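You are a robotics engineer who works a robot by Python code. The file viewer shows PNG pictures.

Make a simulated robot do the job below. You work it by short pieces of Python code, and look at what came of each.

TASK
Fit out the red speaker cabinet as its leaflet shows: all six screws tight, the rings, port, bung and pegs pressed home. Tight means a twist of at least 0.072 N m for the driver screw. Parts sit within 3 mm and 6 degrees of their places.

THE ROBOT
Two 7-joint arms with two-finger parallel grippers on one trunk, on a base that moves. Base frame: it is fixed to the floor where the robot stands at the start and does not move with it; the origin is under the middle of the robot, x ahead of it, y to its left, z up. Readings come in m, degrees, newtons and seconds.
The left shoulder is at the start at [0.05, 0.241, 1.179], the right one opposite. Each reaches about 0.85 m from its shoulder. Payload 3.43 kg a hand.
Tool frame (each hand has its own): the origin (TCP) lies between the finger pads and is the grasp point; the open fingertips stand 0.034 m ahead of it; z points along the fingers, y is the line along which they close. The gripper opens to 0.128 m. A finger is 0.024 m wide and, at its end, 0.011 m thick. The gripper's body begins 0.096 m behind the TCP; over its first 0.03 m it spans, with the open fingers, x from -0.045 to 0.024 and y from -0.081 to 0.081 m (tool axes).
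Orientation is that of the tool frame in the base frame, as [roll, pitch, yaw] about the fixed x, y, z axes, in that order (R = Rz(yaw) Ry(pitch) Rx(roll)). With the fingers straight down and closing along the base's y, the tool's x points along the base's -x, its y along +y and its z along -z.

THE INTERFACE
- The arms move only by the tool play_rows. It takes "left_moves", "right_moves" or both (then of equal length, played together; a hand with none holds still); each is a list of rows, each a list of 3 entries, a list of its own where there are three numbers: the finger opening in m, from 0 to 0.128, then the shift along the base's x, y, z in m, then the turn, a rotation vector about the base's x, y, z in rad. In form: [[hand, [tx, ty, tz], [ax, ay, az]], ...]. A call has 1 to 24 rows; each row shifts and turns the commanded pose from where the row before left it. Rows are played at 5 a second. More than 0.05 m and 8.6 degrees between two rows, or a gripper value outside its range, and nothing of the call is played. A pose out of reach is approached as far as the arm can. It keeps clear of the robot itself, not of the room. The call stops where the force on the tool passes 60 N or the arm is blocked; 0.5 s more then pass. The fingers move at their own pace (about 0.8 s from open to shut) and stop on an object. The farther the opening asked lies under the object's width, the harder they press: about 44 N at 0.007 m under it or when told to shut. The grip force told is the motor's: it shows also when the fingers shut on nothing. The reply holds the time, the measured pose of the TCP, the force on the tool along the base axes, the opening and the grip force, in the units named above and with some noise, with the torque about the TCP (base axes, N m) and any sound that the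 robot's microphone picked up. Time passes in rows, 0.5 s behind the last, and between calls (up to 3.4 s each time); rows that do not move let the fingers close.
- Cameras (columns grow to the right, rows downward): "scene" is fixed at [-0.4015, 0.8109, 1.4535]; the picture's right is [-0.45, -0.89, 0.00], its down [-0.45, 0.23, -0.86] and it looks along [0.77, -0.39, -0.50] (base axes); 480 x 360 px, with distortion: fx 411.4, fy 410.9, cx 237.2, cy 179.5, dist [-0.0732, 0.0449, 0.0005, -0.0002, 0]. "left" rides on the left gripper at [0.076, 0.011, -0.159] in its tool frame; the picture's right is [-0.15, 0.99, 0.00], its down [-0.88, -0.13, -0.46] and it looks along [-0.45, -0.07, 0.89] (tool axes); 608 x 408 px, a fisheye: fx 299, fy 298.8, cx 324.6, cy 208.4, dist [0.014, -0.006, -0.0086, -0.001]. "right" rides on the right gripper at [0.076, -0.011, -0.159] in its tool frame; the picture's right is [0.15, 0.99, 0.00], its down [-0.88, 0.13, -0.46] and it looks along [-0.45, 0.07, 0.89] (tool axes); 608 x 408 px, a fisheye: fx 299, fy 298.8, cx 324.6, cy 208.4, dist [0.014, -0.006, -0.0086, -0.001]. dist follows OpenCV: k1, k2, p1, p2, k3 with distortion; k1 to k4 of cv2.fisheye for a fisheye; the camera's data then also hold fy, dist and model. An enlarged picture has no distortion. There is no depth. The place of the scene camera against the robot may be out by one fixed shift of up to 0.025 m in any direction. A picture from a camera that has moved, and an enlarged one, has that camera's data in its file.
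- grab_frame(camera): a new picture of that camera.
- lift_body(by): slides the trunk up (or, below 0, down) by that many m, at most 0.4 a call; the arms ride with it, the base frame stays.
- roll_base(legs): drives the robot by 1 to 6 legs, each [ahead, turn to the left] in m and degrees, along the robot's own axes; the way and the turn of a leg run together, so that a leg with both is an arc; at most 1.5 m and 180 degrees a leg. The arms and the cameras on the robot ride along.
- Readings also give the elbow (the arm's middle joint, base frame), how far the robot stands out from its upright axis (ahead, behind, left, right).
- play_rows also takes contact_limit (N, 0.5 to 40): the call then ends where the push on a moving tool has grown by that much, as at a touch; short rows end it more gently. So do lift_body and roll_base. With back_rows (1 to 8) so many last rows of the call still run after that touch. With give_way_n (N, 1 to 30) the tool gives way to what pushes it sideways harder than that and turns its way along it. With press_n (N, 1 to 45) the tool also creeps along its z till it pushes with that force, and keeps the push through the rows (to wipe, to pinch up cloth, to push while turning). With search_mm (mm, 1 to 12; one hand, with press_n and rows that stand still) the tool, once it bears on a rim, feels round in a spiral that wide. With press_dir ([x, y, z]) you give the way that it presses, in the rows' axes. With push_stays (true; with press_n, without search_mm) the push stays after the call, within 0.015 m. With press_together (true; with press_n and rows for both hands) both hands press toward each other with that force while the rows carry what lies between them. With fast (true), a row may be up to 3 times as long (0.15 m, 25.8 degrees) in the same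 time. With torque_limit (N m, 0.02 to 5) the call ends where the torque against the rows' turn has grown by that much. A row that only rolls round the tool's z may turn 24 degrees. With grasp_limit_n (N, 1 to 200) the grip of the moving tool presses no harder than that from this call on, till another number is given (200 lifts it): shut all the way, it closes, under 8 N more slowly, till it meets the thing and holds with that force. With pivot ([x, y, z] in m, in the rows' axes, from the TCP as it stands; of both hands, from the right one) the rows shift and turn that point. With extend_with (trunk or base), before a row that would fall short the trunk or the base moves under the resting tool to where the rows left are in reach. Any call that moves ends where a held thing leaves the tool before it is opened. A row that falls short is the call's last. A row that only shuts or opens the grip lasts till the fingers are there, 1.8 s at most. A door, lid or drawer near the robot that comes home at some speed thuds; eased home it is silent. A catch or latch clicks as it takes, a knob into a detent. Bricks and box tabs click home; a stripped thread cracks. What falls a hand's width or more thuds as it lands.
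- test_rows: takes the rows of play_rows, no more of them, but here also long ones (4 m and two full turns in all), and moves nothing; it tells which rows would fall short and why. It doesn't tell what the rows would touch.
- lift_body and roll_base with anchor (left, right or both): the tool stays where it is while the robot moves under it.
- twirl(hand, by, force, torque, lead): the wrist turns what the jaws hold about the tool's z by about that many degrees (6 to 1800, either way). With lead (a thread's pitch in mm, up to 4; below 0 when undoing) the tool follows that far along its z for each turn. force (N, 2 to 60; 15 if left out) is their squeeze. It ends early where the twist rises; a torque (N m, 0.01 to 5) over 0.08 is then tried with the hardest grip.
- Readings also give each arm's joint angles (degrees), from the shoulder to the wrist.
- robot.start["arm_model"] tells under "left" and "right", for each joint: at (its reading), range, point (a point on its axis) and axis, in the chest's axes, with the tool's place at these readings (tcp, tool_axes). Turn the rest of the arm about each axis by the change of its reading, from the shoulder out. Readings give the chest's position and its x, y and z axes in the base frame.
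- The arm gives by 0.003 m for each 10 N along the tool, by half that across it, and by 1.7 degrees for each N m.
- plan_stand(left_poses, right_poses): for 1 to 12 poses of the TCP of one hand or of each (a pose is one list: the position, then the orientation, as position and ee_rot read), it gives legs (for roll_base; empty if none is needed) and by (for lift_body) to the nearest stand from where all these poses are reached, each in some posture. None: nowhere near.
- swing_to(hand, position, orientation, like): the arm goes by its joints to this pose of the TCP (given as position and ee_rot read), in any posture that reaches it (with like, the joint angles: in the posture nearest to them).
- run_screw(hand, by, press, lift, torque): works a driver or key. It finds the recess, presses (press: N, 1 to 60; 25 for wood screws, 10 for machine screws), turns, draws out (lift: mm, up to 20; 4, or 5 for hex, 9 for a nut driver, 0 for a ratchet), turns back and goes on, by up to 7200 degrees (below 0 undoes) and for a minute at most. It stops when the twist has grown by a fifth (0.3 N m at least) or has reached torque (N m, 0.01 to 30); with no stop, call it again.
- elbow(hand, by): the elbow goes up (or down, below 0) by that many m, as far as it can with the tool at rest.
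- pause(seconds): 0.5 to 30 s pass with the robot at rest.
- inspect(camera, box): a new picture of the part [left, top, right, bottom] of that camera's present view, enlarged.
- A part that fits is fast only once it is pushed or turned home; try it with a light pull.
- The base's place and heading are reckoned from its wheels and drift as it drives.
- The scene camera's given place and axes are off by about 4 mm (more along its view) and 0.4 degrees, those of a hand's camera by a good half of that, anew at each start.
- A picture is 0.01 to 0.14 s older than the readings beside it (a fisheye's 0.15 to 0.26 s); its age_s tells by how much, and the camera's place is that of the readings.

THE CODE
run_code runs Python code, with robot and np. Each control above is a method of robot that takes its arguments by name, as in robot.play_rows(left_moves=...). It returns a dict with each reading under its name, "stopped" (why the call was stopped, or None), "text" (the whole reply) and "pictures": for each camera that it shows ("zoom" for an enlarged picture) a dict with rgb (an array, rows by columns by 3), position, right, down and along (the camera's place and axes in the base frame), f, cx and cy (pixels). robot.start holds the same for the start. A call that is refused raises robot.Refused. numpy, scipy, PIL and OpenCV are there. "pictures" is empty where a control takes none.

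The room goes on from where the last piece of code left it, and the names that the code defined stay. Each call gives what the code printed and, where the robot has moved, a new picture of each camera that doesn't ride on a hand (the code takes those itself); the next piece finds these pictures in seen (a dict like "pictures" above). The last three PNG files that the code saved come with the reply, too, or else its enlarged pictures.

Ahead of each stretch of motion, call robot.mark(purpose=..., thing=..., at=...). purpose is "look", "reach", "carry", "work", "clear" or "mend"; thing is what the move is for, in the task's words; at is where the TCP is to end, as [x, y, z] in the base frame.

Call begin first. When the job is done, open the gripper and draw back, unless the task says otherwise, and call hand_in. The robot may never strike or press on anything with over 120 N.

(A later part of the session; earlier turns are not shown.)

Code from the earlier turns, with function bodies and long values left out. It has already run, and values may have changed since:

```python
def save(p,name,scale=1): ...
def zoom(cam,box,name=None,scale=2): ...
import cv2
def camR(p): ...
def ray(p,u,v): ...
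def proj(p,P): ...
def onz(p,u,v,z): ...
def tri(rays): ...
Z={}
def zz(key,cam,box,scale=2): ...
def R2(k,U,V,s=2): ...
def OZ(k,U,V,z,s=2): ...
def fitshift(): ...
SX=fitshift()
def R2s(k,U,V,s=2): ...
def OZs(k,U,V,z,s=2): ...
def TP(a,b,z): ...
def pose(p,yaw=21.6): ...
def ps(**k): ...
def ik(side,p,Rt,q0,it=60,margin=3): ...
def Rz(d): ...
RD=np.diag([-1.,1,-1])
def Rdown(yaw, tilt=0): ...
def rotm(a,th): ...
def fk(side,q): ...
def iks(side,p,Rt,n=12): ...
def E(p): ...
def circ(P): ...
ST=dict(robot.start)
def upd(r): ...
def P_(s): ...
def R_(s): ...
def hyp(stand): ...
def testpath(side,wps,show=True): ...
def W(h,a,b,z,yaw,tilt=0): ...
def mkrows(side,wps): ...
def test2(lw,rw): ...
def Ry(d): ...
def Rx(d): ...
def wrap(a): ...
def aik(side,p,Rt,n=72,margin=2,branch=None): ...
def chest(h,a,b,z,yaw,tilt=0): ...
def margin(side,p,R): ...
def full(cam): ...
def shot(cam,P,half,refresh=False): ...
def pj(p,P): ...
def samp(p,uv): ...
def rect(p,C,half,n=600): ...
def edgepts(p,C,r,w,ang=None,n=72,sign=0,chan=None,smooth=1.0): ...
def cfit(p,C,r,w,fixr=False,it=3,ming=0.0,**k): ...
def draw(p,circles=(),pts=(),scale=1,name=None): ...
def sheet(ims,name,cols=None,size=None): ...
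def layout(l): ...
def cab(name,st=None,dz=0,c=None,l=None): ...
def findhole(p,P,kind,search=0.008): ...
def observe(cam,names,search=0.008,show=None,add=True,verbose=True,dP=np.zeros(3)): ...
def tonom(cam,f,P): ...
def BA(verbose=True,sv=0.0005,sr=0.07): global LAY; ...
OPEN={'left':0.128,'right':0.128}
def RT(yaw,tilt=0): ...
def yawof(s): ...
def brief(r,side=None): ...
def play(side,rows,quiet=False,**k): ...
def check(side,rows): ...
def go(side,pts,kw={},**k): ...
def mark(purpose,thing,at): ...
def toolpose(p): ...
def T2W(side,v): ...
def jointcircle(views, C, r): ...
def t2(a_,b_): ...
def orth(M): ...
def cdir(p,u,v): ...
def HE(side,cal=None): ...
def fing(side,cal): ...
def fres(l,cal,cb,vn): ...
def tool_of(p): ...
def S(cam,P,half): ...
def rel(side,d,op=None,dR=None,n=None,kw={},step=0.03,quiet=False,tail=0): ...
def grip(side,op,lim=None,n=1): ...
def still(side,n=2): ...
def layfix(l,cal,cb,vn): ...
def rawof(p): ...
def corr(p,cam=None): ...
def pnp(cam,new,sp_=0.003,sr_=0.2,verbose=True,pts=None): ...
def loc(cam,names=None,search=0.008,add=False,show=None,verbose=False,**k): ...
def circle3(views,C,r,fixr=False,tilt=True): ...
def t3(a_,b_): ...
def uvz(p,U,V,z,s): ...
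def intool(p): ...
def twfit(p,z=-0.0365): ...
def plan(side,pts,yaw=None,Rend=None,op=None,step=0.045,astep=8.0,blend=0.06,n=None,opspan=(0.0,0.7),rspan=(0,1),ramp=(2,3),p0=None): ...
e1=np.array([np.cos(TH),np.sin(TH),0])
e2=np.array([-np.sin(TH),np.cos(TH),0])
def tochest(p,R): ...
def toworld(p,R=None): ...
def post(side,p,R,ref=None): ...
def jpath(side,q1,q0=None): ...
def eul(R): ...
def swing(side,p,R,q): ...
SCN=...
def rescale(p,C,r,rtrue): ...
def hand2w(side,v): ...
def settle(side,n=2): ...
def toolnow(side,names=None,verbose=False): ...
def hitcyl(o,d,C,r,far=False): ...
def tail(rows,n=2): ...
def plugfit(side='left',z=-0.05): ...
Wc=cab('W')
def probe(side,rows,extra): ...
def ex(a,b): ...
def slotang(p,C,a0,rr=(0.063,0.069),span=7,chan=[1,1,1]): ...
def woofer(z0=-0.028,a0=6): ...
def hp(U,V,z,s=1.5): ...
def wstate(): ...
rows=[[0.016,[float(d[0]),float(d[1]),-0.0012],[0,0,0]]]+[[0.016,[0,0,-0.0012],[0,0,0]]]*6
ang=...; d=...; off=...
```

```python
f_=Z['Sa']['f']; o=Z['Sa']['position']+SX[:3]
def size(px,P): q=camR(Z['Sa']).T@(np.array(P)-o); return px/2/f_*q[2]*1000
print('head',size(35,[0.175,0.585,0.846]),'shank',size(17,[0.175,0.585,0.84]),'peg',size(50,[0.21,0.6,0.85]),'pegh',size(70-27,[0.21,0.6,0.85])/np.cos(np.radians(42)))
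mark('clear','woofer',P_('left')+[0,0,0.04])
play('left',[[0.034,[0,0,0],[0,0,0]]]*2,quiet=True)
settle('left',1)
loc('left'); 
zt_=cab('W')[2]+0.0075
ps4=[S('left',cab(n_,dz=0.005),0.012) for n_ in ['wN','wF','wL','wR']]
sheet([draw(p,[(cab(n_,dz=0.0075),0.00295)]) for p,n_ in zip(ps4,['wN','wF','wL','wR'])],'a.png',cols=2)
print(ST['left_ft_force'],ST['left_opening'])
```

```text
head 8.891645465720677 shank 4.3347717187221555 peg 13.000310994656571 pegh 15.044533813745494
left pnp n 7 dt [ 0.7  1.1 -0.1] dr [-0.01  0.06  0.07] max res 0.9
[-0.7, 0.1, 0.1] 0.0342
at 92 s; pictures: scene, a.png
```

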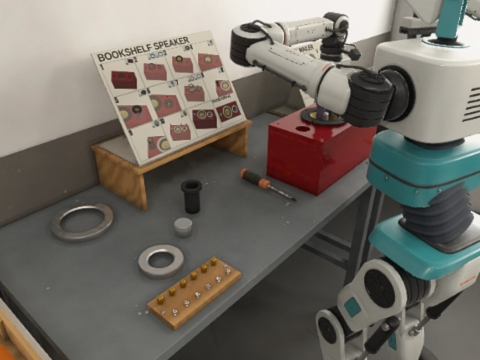

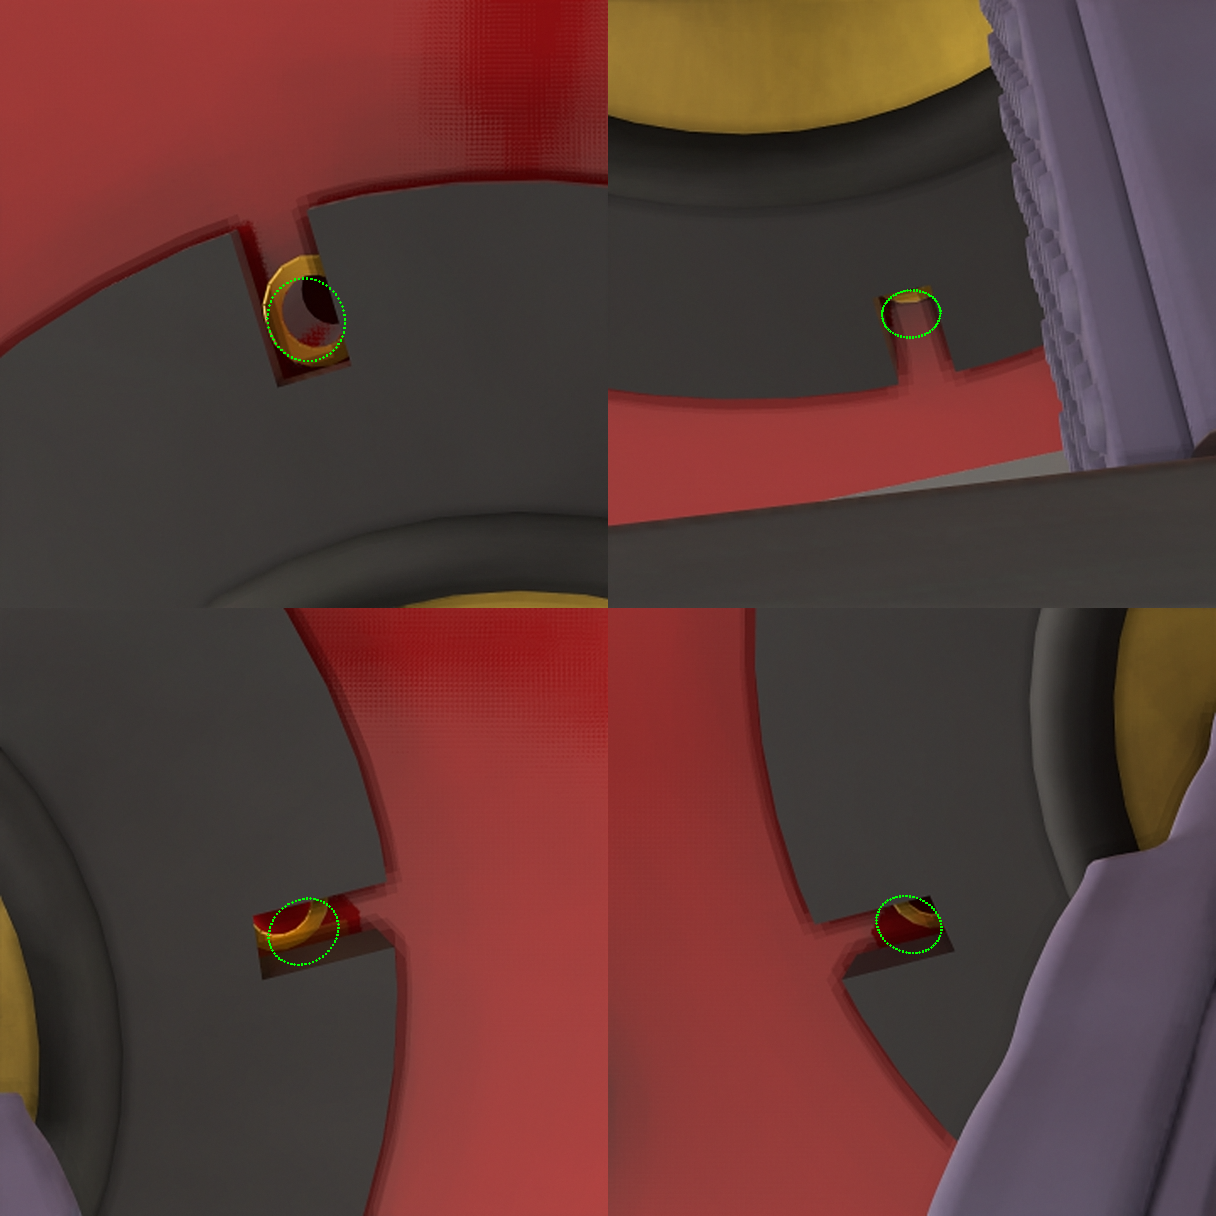

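```python
p0=P_('left')
def torack(tgt,yaw,op,via=(0.56,0.15,1.06)):
    p0=P_('left')
    return plan('left',[p0+[0,0,0.045],TP(*via),TP(0.5,E(tgt)[1]-0.05,1.0),tgt+[0,0,0.04],tgt],yaw=yaw,op=op,blend=0.08,ramp=(2,2),step=0.049,opspan=(0.1,1),rspan=(0.05,0.9))
for k in [0,2,5]:
    tgt=TP(0.379,0.405+0.0297*k,0.90); rows=torack(tgt,90,0.02); print(k,len(rows),probe('left',rows[:23],[ex(tgt,tgt-[0,0,0.025])]))
    print(np.round(post('left',tgt,RT(90))))
```

```text
0 19 every row is in reach
[ 57. 145. -96. 129. -83.  54. -89.]
2 19 every row is in reach
[  71.  145.  -99.  117.  -84.   65. -100.]
5 20 every row is in reach
[  96.  142.  -98.   96.  -95.   86. -115.]
at 92 s; pictures: scene
```

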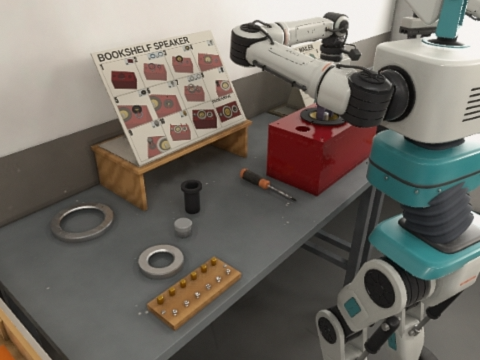

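```python
tgt=TP(0.379,0.405,0.90); mark('reach','driver screw',tgt-[0,0,0.024])
rows=torack(tgt,90,0.02); r=play('left',tail(rows,3))
save(full('left'),'L.png',1.5)
Z['s1']=S('left',TP(0.379,0.405,0.84),0.015); save(Z['s1'],'a.png',1.5)
Z['s1s']=S('scene',TP(0.379,0.405,0.85),0.02); save(Z['s1s'],'b.png',2)
```

```text
t 96.4 | left E [0.3819 0.4024 0.8999] yaw 89.9 rot [180.   -0.3] F [-0.2, 0.4, -0.9] M [-0.01, -0.03, -0.04] open 0.0203 grip 0.1 q [ 66 145 -97 129 -86  61 -88] | left_mean force: [-0.45, 0.32, -0.54] | right_mean force: [-0.17, -0.28, -2.88] | left joints allow a turn about the tool's z of: [80.0, -260.0]
at 96 s; pictures: scene, L.png, a.png, b.png
```

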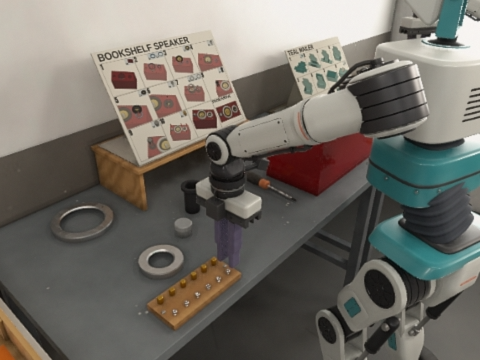

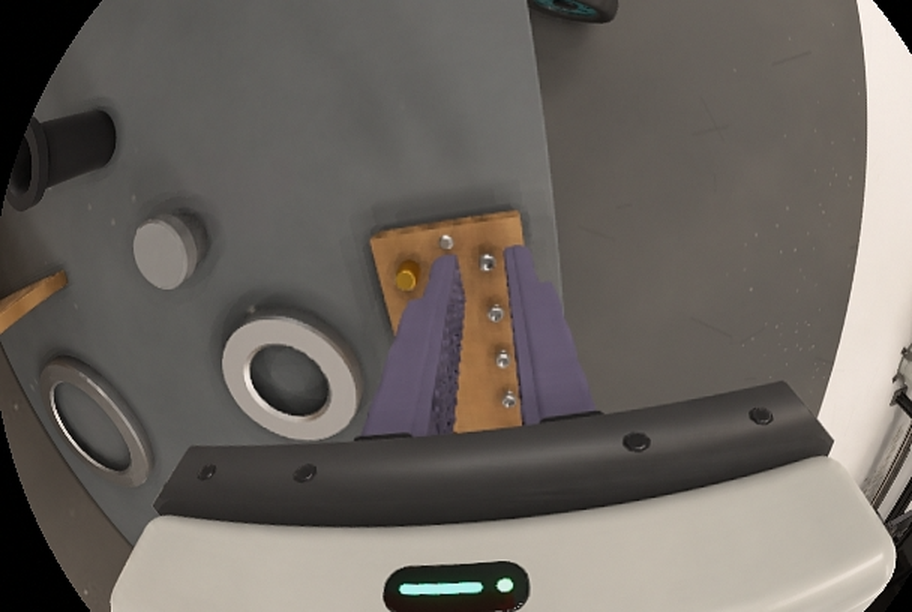

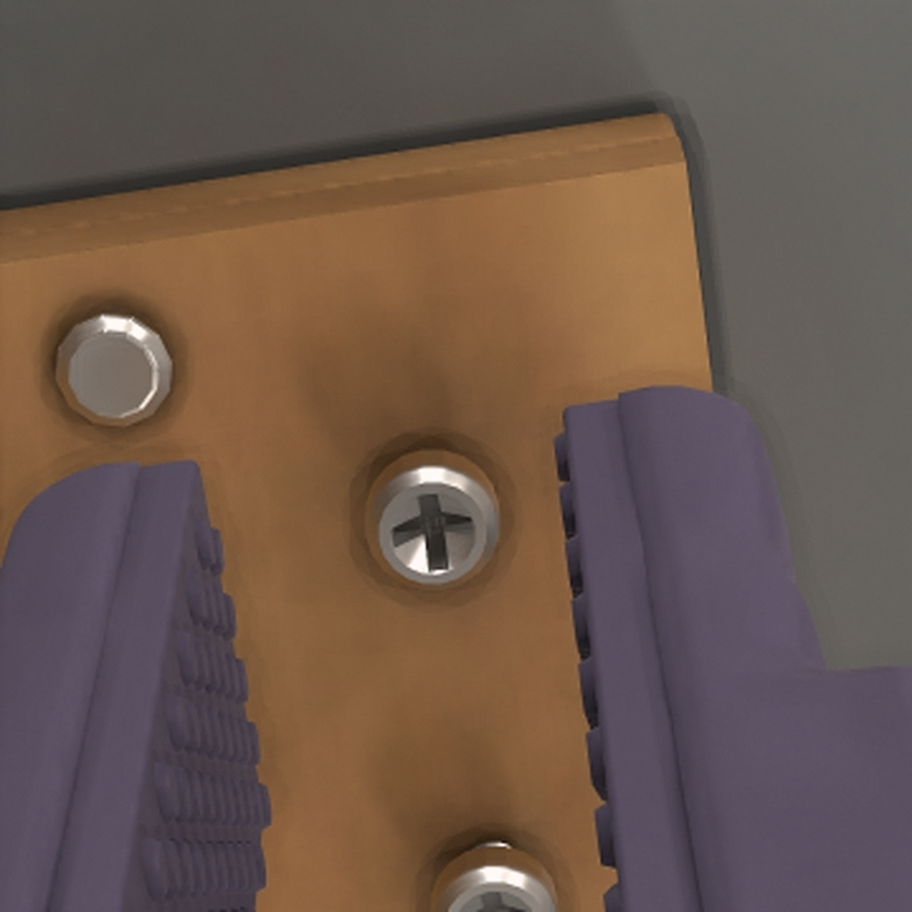

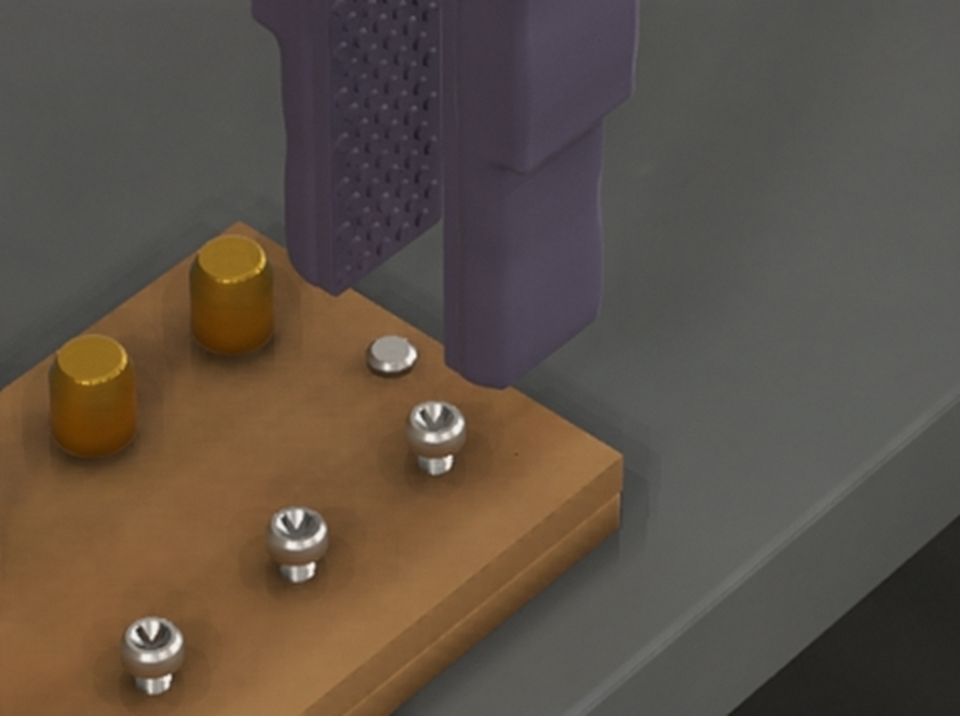

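```python
p=Z['s1']; sp=Z['s1s']; tp,tR=tool_of(p); offs=[]
for v,(U,V) in (([-0.012,-0.0106,0.034],(335,296.5)),([0.012,-0.0106,0.034],(442,219))):
    F=tp+tR@np.array(v); o,d=ray(sp,U/2-.25,V/2-.25); offs.append((np.eye(3)-np.outer(d,d))@(F-o)); SCN.append((F,cdir(sp,U/2-.25,V/2-.25)))
print(np.array(offs)*1000)
sq=dict(sp); sq['position']=sp['position']+np.mean(offs,0); Z['sq']=sq
top,e=tri([R2('sq',436,418.5),R2('s1',432,535,1.5)]); print('top',tR.T@(top-tp),E(top),e)
cor,e=tri([R2('sq',622,456),R2('s1',687,163,1.5)]); print('rack corner',E(cor),e)
print('top ring dia',np.linalg.norm(OZ('s1',378,535,top[2],1.5)-OZ('s1',487,535,top[2],1.5)),'head dia',np.linalg.norm(OZ('s1',369,518,top[2]-0.002,1.5)-OZ('s1',500,518,top[2]-0.002,1.5)))
dist=(camR(sq).T@(top-sq['position']))[2]; k=dist/sq['f']/2*1000; print('scene mm/px',k,'head',60*k,'shank',36*k,'peg',83*k)
for nme,(U,V),r_ in [('head side top',(436,445),0.0043),('head bottom',(436,457),0.0043),('shank base',(436,473),0.0025)]:
    print(nme,(hitcyl(*R2('sq',U,V),top,r_)[2]-top[2])*1000)
draw(sq,scale=6).crop((1150,1100,1500,1500)).resize((700,800)).save('a.png')
```

```text
[[ 0.354  -5.1632  2.7411]
 [ 0.41   -5.3787  3.1037]]
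top [-0.0036  0.0014  0.0564] [0.3807 0.4078 0.8433] [0.4, 0.4]
rack corner [0.3606 0.3879 0.8341] [0.5, 0.5]
top ring dia 0.007270324735374339 head dia 0.00879851894008535
scene mm/px 0.15175791756389007 head 9.105475053833404 shank 5.463285032300043 peg 12.595907157802875
head side top -1.5630034705984563
head bottom -3.979074136541194
shank base -8.903372904886076
at 96 s; pictures: a.png
```

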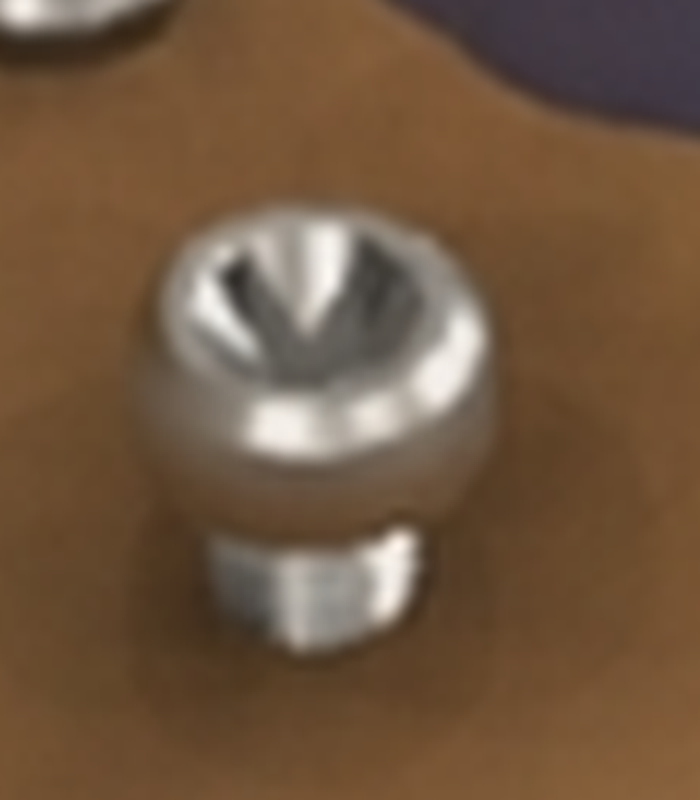

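```python
loc('right'); pr=S('right',cab('W',dz=0.007)-0.04*e2,0.04); save(pr,'a.png',2); Z['pr']=pr
Wc=cab('W'); u=pr['position']-Wc; u[2]=0; u/=np.linalg.norm(u); print('elev',np.degrees(np.arctan2(pr['position'][2]-Wc[2],np.linalg.norm((pr['position']-Wc)[:2])-0.045)))
rr=np.arange(0.03,0.082,0.0005); I=samp(pr,pj(pr,Wc+[0,0,0.0075]+rr[:,None]*u)); print([(round(a*1000,1),int(b[0]),int(b[2])) for a,b in zip(rr,np.nan_to_num(I))])
```

```text
right pnp n 6 dt [ 1.   1.4 -0.7] dr [0.03 0.11 0.16] max res 1.2
elev 41.07849606957771
[(np.float64(30.0), 151, 74), (np.float64(30.5), 152, 74), (np.float64(31.0), 151, 72), (np.float64(31.5), 148, 69), (np.float64(32.0), 147, 66), (np.float64(32.5), 146, 64), (np.float64(33.0), 142, 58), (np.float64(33.5), 142, 56), (np.float64(34.0), 141, 54), (np.float64(34.5), 142, 53), (np.float64(35.0), 137, 46), (np.float64(35.5), 136, 42), (np.float64(36.0), 134, 39), (np.float64(36.5), 132, 40), (np.float64(37.0), 119, 33), (np.float64(37.5), 114, 32), (np.float64(38.0), 96, 22), (np.float64(38.5), 90, 21), (np.float64(39.0), 95, 25), (np.float64(39.5), 99, 23), (np.float64(40.0), 110, 28), (np.float64(40.5), 102, 26), (np.float64(41.0), 84, 25), (np.float64(41.5), 97, 40), (np.float64(42.0), 147, 76), (np.float64(42.5), 100, 56), (np.float64(43.0), 55, 47), (np.float64(43.5), 57, 54), (np.float64(44.0), 60, 56), (np.float64(44.5), 62, 57), (np.float64(45.0), 63, 58), (np.float64(45.5), 63, 59), (np.float64(46.0), 63, 59), (np.float64(46.5), 63, 59), (np.float64(47.0), 62, 59), (np.float64(47.5), 63, 60), (np.float64(48.0), 66, 63), (np.float64(48.5), 53, 51), (np.float64(49.0), 54, 52), (np.float64(49.5), 55, 53), (np.float64(50.0), 58, 55), (np.float64(50.5), 58, 55), (np.float64(51.0), 61, 57), (np.float64(51.5), 61, 59), (np.float64(52.0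), 61, 59), (np.float64(52.5), 61, 59), (np.float64(53.0), 60, 58), (np.float64(53.5), 60, 57), (np.float64(54.0), 63, 59), (np.float64(54.5), 61, 58), (np.float64(55.0), 63, 60), (np.float64(55.5), 62, 60), (np.float64(56.0), 63, 60), (np.float64(56.5), 63, 59), (np.float64(57.0), 64, 60), (np.float64(57.5), 63, 59), (np.float64(58.0), 64, 60), (np.float64(58.5), 62, 59), (np.float64(59.0), 63, 59), (np.float64(59.5), 62, 59), (np.float64(60.0), 63, 60), (np.float64(60.5), 63, 60), (np.float64(61.0), 63, 60), (np.float64(61.5), 63, 60), (np.float64(62.0), 63, 61), (np.float64(62.5), 61, 60), (np.float64(63.0), 64, 62), (np.float64(63.5), 64, 61), (np.float64(64.0), 64, 61), (np.float64(64.5), 63, 61), (np.float64(65.0), 63, 60), (np.float64(65.5), 64, 61), (np.float64(66.0), 63, 61), (np.float64(66.5), 63, 62), (np.float64(67.0), 63, 61), (np.float64(67.5), 63, 60), (np.float64(68.0), 62, 60), (np.float64(68.5), 63, 61), (np.float64(69.0), 62, 60), (np.float64(69.5), 62, 59), (np.float64(70.0), 63, 59), (np.float64(70.5), 63, 60), (np.float64(71.0), 62, 61), (np.float64(71.5), 64, 62), (np.float64(72.0), 63, 58), (np.float64(72.5), 62, 56), (np.float64(73.0), 61, 54), (np.float64(73.5), 61, 54), (np.float64(74.0), 62, 54), (np.float64(74.5), 61, 54), (np.float64(75.0), 61, 55), (np.float64(75.5), 61, 54), (np.float64(76.0), 60, 54), (np.float64(76.5), 60, 53), (np.float64(77.0), 63, 50), (np.float64(77.5), 53, 15), (np.float64(78.0), 60, 4), (np.float64(78.5), 63, 2), (np.float64(79.0), 67, 3), (np.float64(79.5), 74, 3), (np.float64(80.0), 86, 6), (np.float64(80.5), 94, 7), (np.float64(81.0), 107, 11), (np.float64(81.5), 115, 13)]
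at 96 s; pictures: a.png
```

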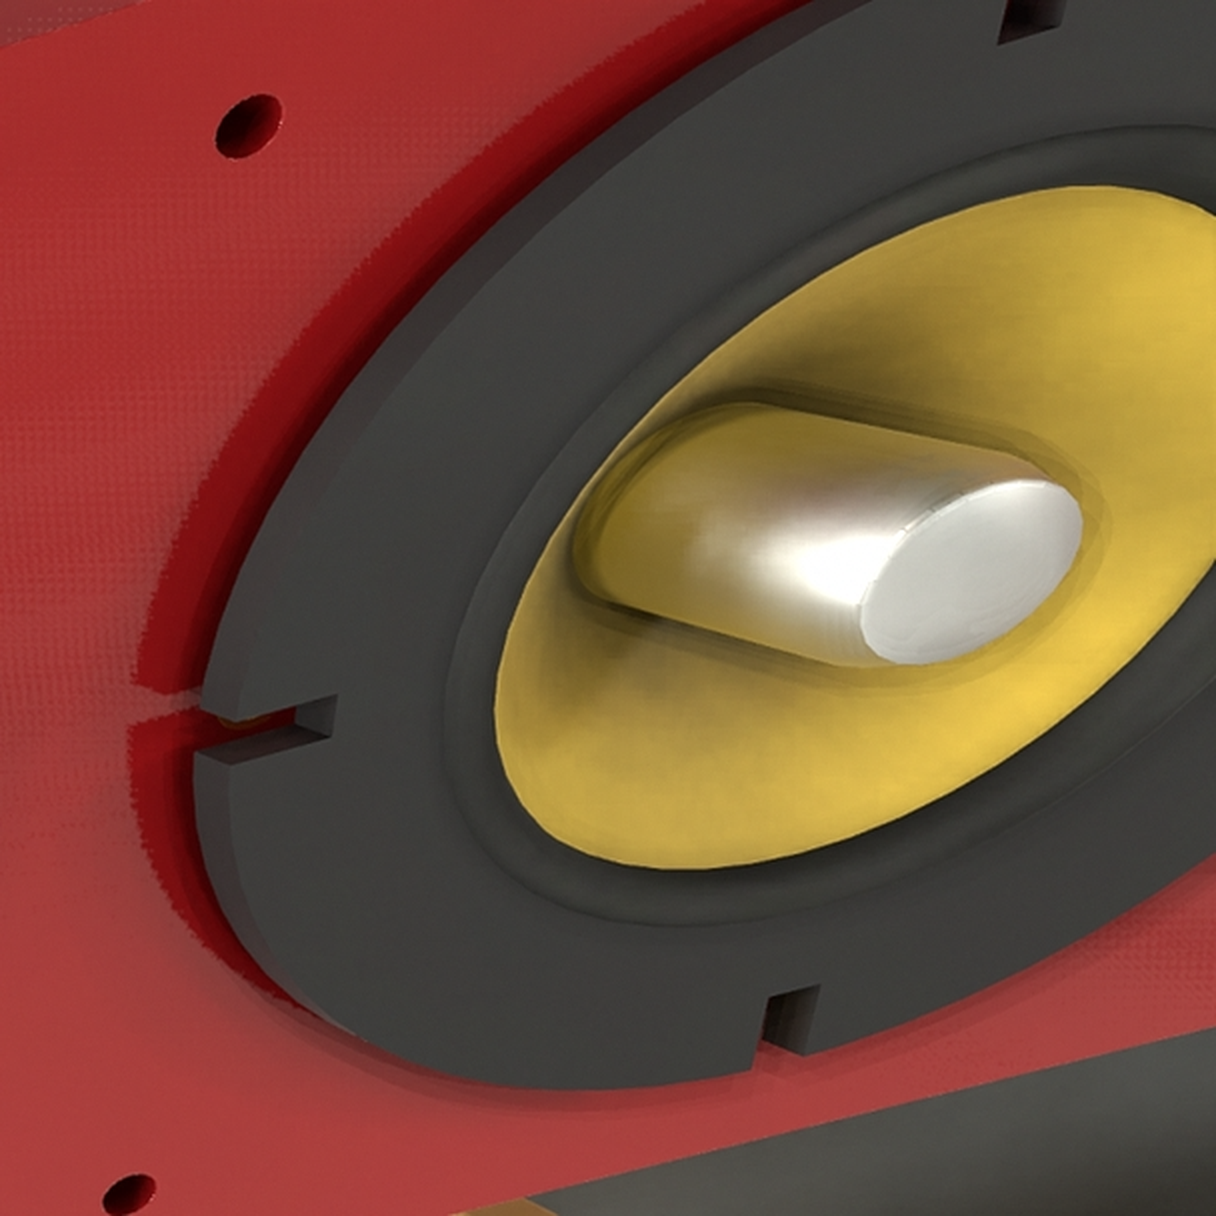

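```python
def headfit(side,C0,half=0.012,search=0.004,show=None):
    """screw head top in the hand frame, on the plane z=C0[2]: fits the far rim of the head's top"""
    p=S(side,P_(side)+R_(side)@RD@np.array(C0),half); q=intool(p); C0=np.array(C0,float)
    n=121; hh=search+0.006; g=np.linspace(-hh,hh,n); P=C0+np.stack([g[:,None]+0*g[None,:],0*g[:,None]+g[None,:],np.zeros((n,n))],-1)
    I=np.nan_to_num(samp(q,pj(q,P))); sat=(I.max(2)-I.min(2))/(I.max(2)+20); res=2*hh/(n-1); k=np.arange(-30,31)*res; rr=np.hypot(k[:,None],k[None,:])
    grey=(sat<0.14)*1.0; ker=np.where(rr<0.0037,1/(rr<0.0037).sum(),0)-np.where((rr>0.0046)&(rr<0.0056),0.6/((rr>0.0046)&(rr<0.0056)).sum(),0)
    s=cv2.filter2D(grey,-1,ker); s[np.hypot(g[:,None],g[None,:])>search]=-9; i,j=np.unravel_index(s.argmax(),s.shape)
    return C0+[g[i],g[j],0],s.max(),q
d=np.r_[(top-tp)[:2],-0.0269]
rel('left',d,op=0.018,n=3,tail=2)
C,sc,q=headfit('left',[0,0,-0.0295]); print(C,sc)
sp=S('scene',top,0.02)
sheet([draw(q,[(C,0.00365)],scale=1.2),draw(sp,scale=2)],'a.png'); Z['q']=q; Z['sp']=sp
```

```text
t 97.5 | left E [0.3786 0.4071 0.8723] yaw 89.9 rot [180.   -0.3] F [0.4, -1.0, -0.1] M [0.01, 0.03, 0.04] open 0.0183 grip 0.2 q [  66  143 -102  127  -90   57  -87] | left_mean force: [0.26, 0.3, -0.19] | right_mean force: [0.56, 0.09, -2.69] | left joints allow a turn about the tool's z of: [80.0, -260.0]
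[-0.0008 -0.0015 -0.0295] 0.9696578437701742
at 98 s; pictures: scene, a.png
```

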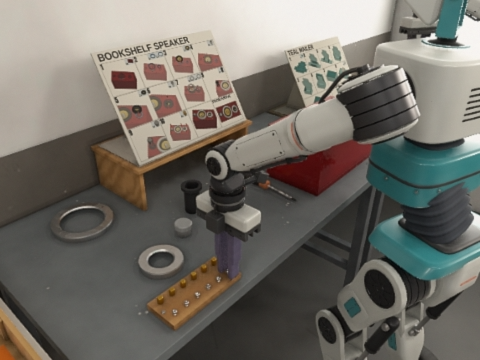

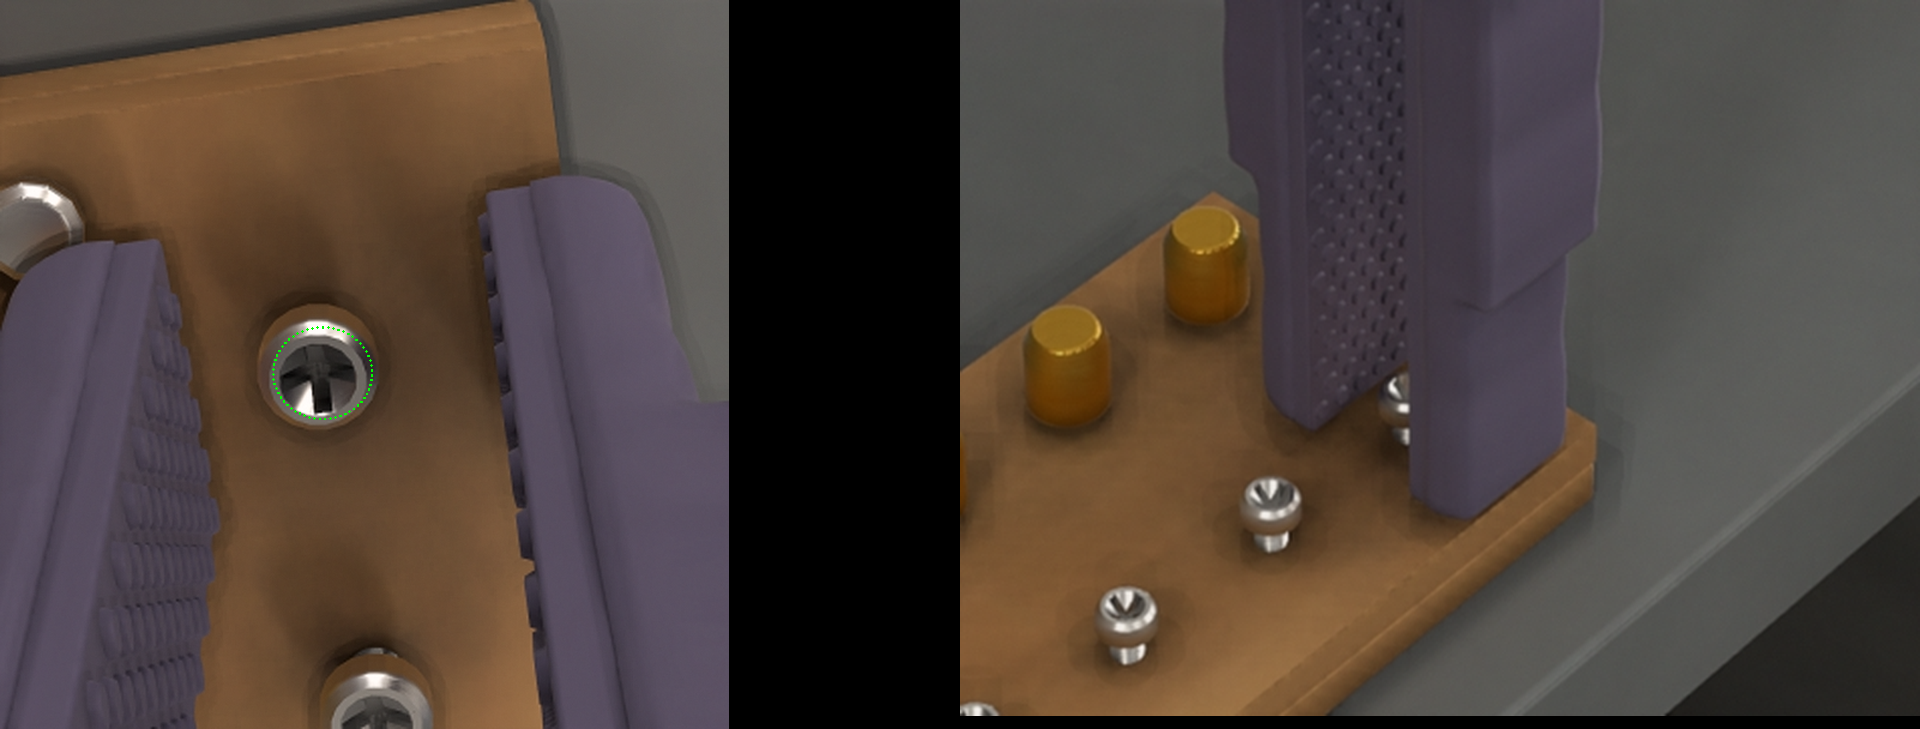

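```python
p=corr(q,'left') if False else S('left',P_('left')+R_('left')@RD@np.array([0,0,-0.0295]),0.012); tp,tR=tool_of(p)
F=tp+tR@np.array([-0.012,-0.0096,0.034]); o,d=ray(sp,352/2-.25,430.5/2-.25); sq=dict(sp); sq['position']=sp['position']+(np.eye(3)-np.outer(d,d))@(F-o)
cor,e=tri([ray(sq,636/2-.25,425/2-.25),ray(p,546/1.2,50/1.2)]); print('rack top in tool',(tR.T@(cor-tp))[2],e)
zt_=-((tR.T@(cor-tp))[2]-0.0092); C=onz(q,320/1.2,381/1.2,zt_); print(C)
d=hand2w('left',[C[0],C[1],0]); d[2]=0
play('left',[[0.018,list(map(float,d)),[0,0,0]],[0.001,[0,0,0],[0,0,0]],[0.001,[0,0,0],[0,0,0]]],grasp_limit_n=25)
C1,sc,q1=headfit('left',[0,0,zt_]); print(C1,sc)
mark('carry','driver screw',cab('wN',dz=0.045))
play('left',tail([[0.001,[0,0,z],[0,0,0]] for z in (0.003,0.005,0.006,0.008)],1),contact_limit=8)
C2,sc,q2=headfit('left',[0,0,zt_]); print(C2,sc)
sp=S('scene',top+[0,0,0.015],0.02)
sheet([draw(q1),draw(q2),draw(sp,scale=1.7)],'a.png')
```

```text
rack top in tool 0.03812925922752823 [0.7, 0.7]
[-0.0005 -0.0017 -0.0289]
t 98.6 | left E [0.3799 0.4066 0.8733] yaw 89.9 rot [179.9  -0.3] F [-0.1, 0.1, -0.8] M [0.04, -0.02, 0.01] open 0.0079 grip 28.0 q [  66  142 -102  127  -90   57  -87] | left_mean force: [-0.11, 0.37, 0.08] | right_mean force: [-0.22, -0.17, -2.54] | left joints allow a turn about the tool's z of: [80.0, -260.0]
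[-0.0012  0.0012 -0.0289] 0.6774411438849122
t 100.1 | left E [0.3807 0.4057 0.8953] yaw 89.9 rot [179.9  -0.3] F [0.6, 0.1, 0.5] M [0.01, 0.01, 0.04] open 0.0079 grip 27.9 q [ 65 145 -98 128 -87  60 -89] | left joints allow a turn about the tool's z of: [80.0, -260.0]
[-0.001   0.001  -0.0289] 0.7689431976116439
at 100 s; pictures: scene
```

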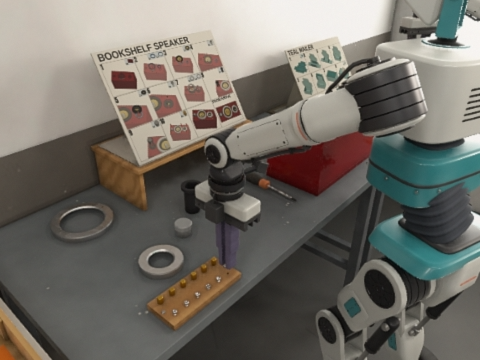

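```python
sheet([draw(q1),draw(q2),draw(sp,scale=1.26)],'s1.png',cols=2)
draw(q2,scale=4).crop((800,800,1600,1700)).save('s2.png')
```

```text
at 100 s; pictures: s1.png, s2.png
```

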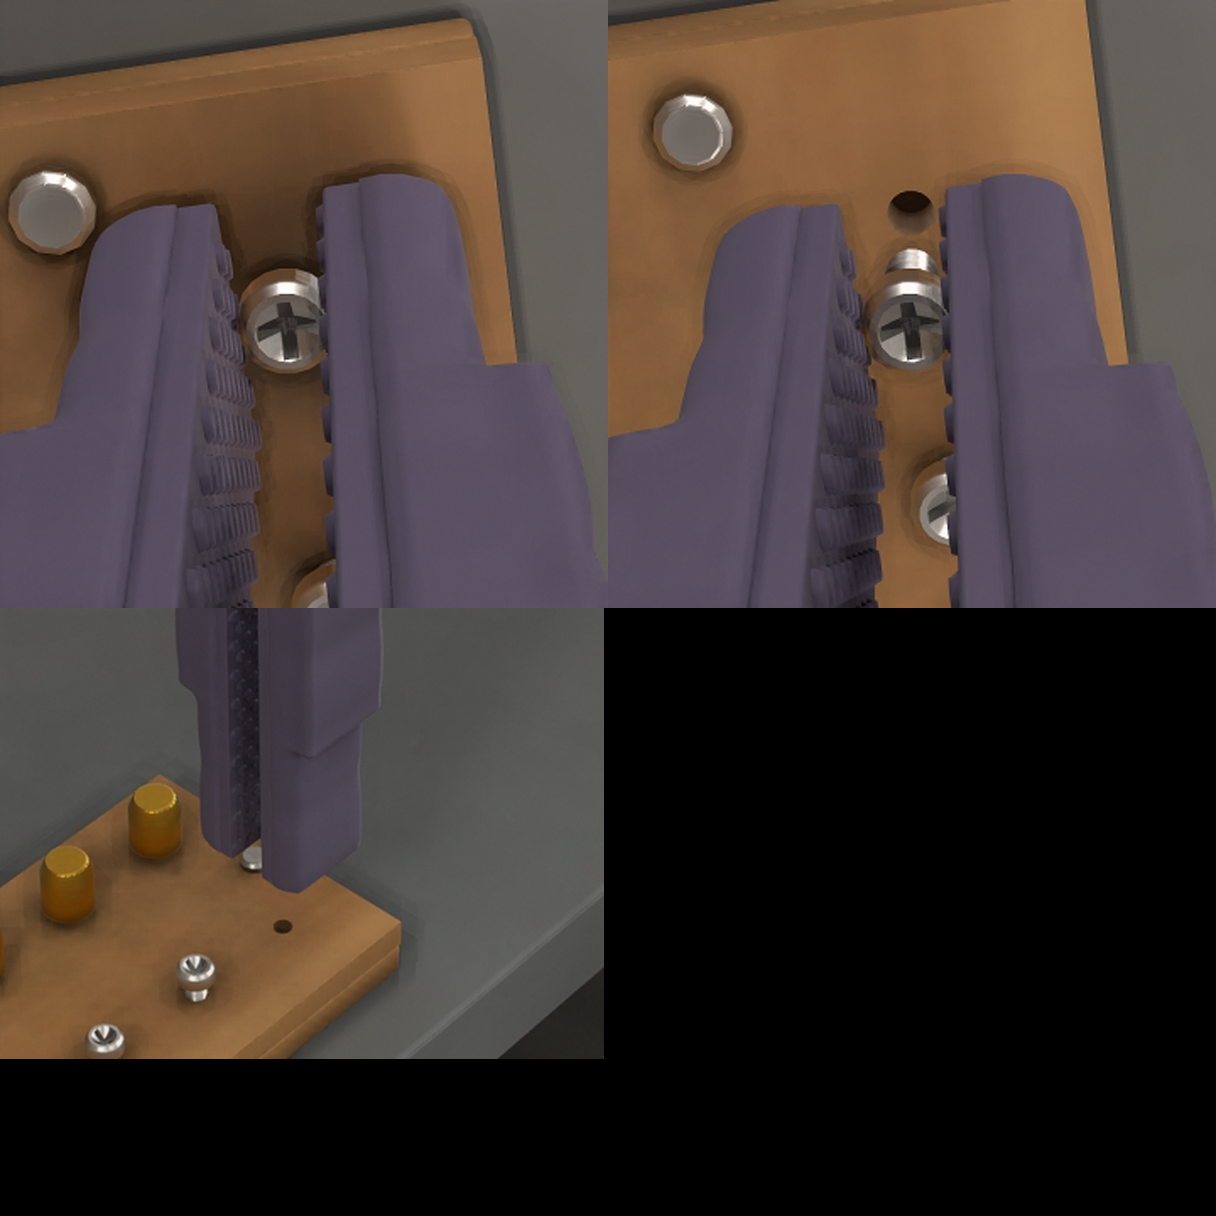

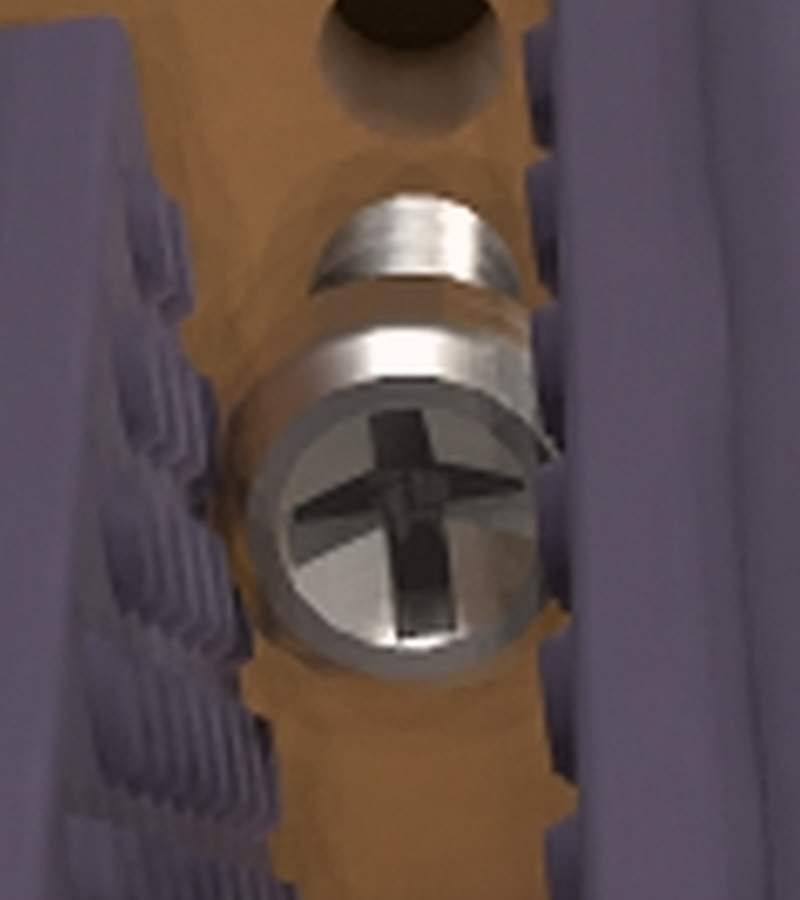

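```python
def cp(U,V,z): return onz(q2,(U+800+.5)/4-.5,(V+800+.5)/4-.5,z)
T0=(cp(413,378,zt_)+cp(413,679,zt_))/2; print('top',T0*1000,'dia',np.linalg.norm(cp(413,378,zt_)-cp(413,679,zt_)))
for L_ in (0.014,0.016,0.018): print(L_,(cp(420,194,zt_-L_)+[0.00247,-0.00036,0])*1000)
def tocab(tgt,yaw,via=(0.56,0.12,1.07),op=None,z0=0.05,hov=0.03):
    p0=P_('left')
    return plan('left',[p0+[0,0,z0],TP(0.5,E(p0)[1]-0.06,1.01),TP(*via),tgt+[0,0,hov],tgt],yaw=yaw,op=op,blend=0.08,ramp=(3,3),step=0.047,rspan=(0.05,0.9))
tgt=cab('wN',dz=0.058)
for yw in (90,45):
    rows=tocab(tgt,yw); print(len(rows),probe('left',rows,[ex(tgt,tgt-[0,0,0.02])]),np.round(post('left',tgt,RT(yw))))
```

```text
top [ -0.3326   0.1083 -28.9293] dia 0.007183015985593511
0.014 [ -0.466    0.2859 -42.9293]
0.016 [  0.2702   0.1715 -44.9293]
0.018 [  1.0064   0.0571 -46.9293]
19 every row is in reach [102.  19. -81. 114. -75.  97.  27.]
19 every row is in reach [102.  19. -81. 114. -75.  97. -18.]
at 100 s; pictures: scene
```

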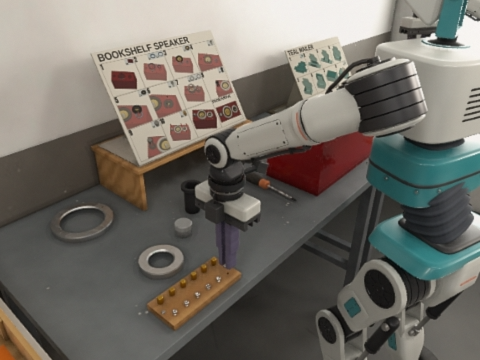

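```python
TIP=np.array([-0.0003,0.0002,-0.0433]); HEAD=T0
tgt=cab('wN',dz=0.056); rows=tocab(tgt,90)
r=play('left',tail(rows,2))
tp,tR=toolnow('left',verbose=True); tip=tp+tR@RD@TIP; print('tip off',E(tip-cab('wN'))*1000,'tilt',np.degrees(E(np.cross([0,0,-1],tR[:,2])))[:2])
pl=S('left',tip,0.012); print(loc('right')); pr=S('right',tip,0.012)
sheet([draw(pl,[(tip,0.0025),(cab('wN'),0.0026)]),draw(pr,[(tip,0.0025),(cab('wN'),0.0026)])],'s1.png'); save(full('left'),'L.png',1.5)
```

```text
t 105.3 | left E [ 0.4416 -0.1617  1.0428] yaw 90.0 rot [-179.9   -0.3] F [0.2, -0.5, -0.3] M [-0.01, -0.04, 0.02] open 0.0079 grip 27.8 q [102  20 -83 115 -75  95  27] | left_mean force: [0.2, 0.1, -0.18] | right_mean force: [0.1, -0.2, -2.69] | left joints allow a turn about the tool's z of: [200.0, -200.0]
left pnp n 3 dt [-0.5  0.  -0.9] dr [ 0.18 -0.    0.14] max res 0.6
tip off [-0.0994  1.925  11.7744] tilt [-0.0226 -0.2413]
right pnp n 6 dt [ 0.8  1.7 -0.5] dr [-0.01  0.11  0.17] max res 1.4
['tN', 'tF', 'p2N', 'p2F', 'p3N', 'p3F']
at 105 s; pictures: scene, s1.png, L.png
```

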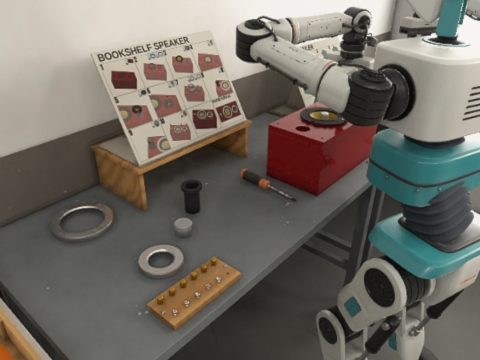

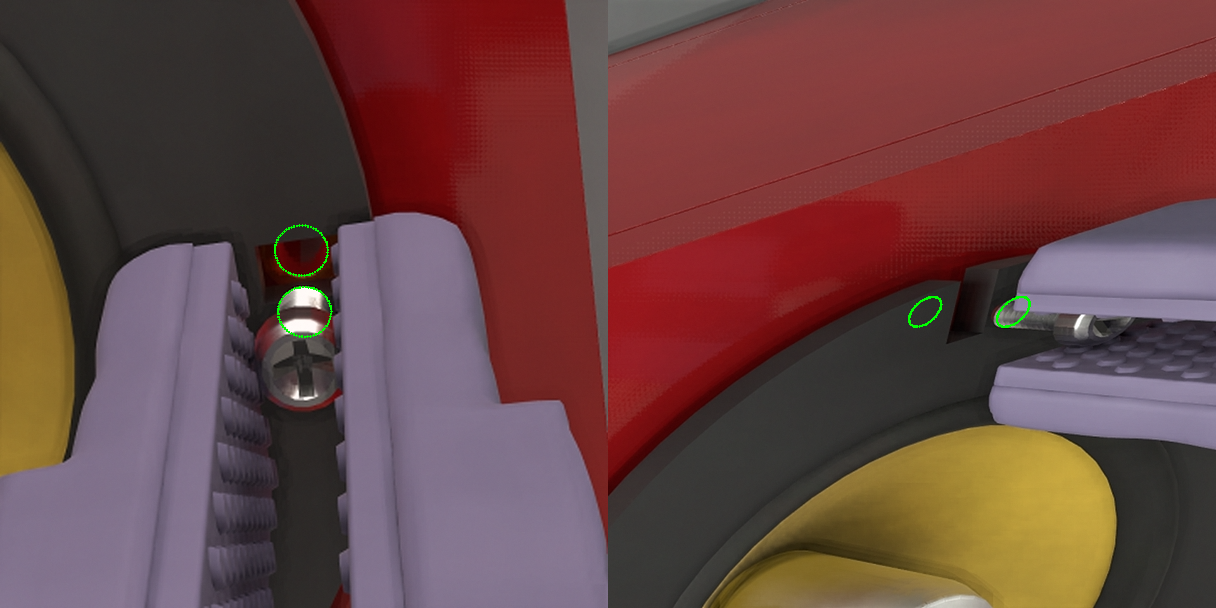

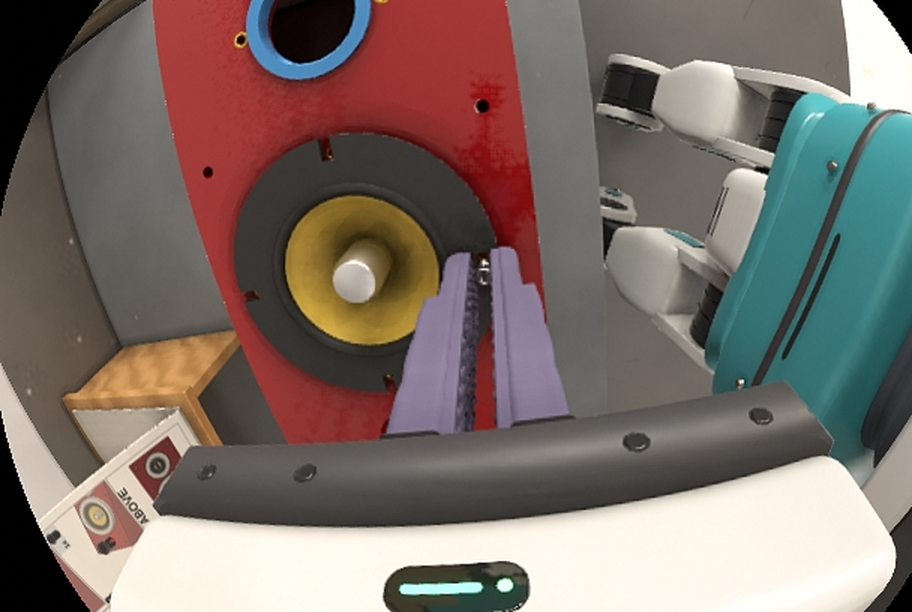

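```python
def tipoff(name,v=None,verbose=True):
    tp,tR=toolnow('left'); t=tp+tR@RD@(TIP if v is None else v); o=t-cab(name)
    if verbose: print('tip off',np.round(E(o)*1000,2),'tilt',np.round(np.degrees(E(np.cross([0,0,-1],tR[:,2])))[:2],2))
    return o
def row(d,op=None,rv=(0,0,0),side='left'): return [float(OPEN[side] if op is None else op),[float(x) for x in d],[float(x) for x in rv]]
def both(name,P,fn='s1.png',r=0.0025,half=0.012):
    pl=S('left',P,half); loc('right'); pr=S('right',P,half)
    sheet([draw(pl,[(P,r),(cab(name),0.0026)]),draw(pr,[(P,r),(cab(name),0.0026)])],fn)
mark('work','driver screw',cab('wN',dz=0.042))
bias=-0.0002*e2; o=tip-cab('wN')-bias
play('left',tail([row([-o[0],-o[1],-0.0015]),row([0,0,0.0085-o[2]+0.0015])],2),quiet=True)
o=tipoff('wN')-bias
rows=[row([-o[0]*0.7,-o[1]*0.7,-0.0005])]+[row([0,0,-0.0015])]*8
r=play('left',rows,contact_limit=3)
o=tipoff('wN'); both('wN',cab('wN')+o)
```

```text
tip off [ 0.55 -0.7   8.68] tilt [-0.02 -0.27]
t 108.1 | left E [ 0.4403 -0.1625  1.0339] yaw 90.0 rot [-179.9   -0.2] F [-1.4, 0.1, 0.6] M [0.0, 0.07, -0.01] open 0.0079 grip 28.0 q [101  19 -84 116 -77  94  28] | left joints allow a turn about the tool's z of: [200.0, -200.0] | stopped in row 8 (left hand): the force on the tool changed by as much as was asked; the commanded pose now lies on the row's line, as far along as the tool got | STOPPED: stopped in row 8 (left hand): the force on the tool changed by as much as was asked; the commanded pose now lies on the row's line, as far along as the tool got
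tip off [-0.21 -0.2   1.82] tilt [ 0.02 -0.08]
right pnp n 6 dt [1.1 2.7 0.9] dr [0.11 0.04 0.12] max res 1.3
at 108 s; pictures: scene, s1.png
```

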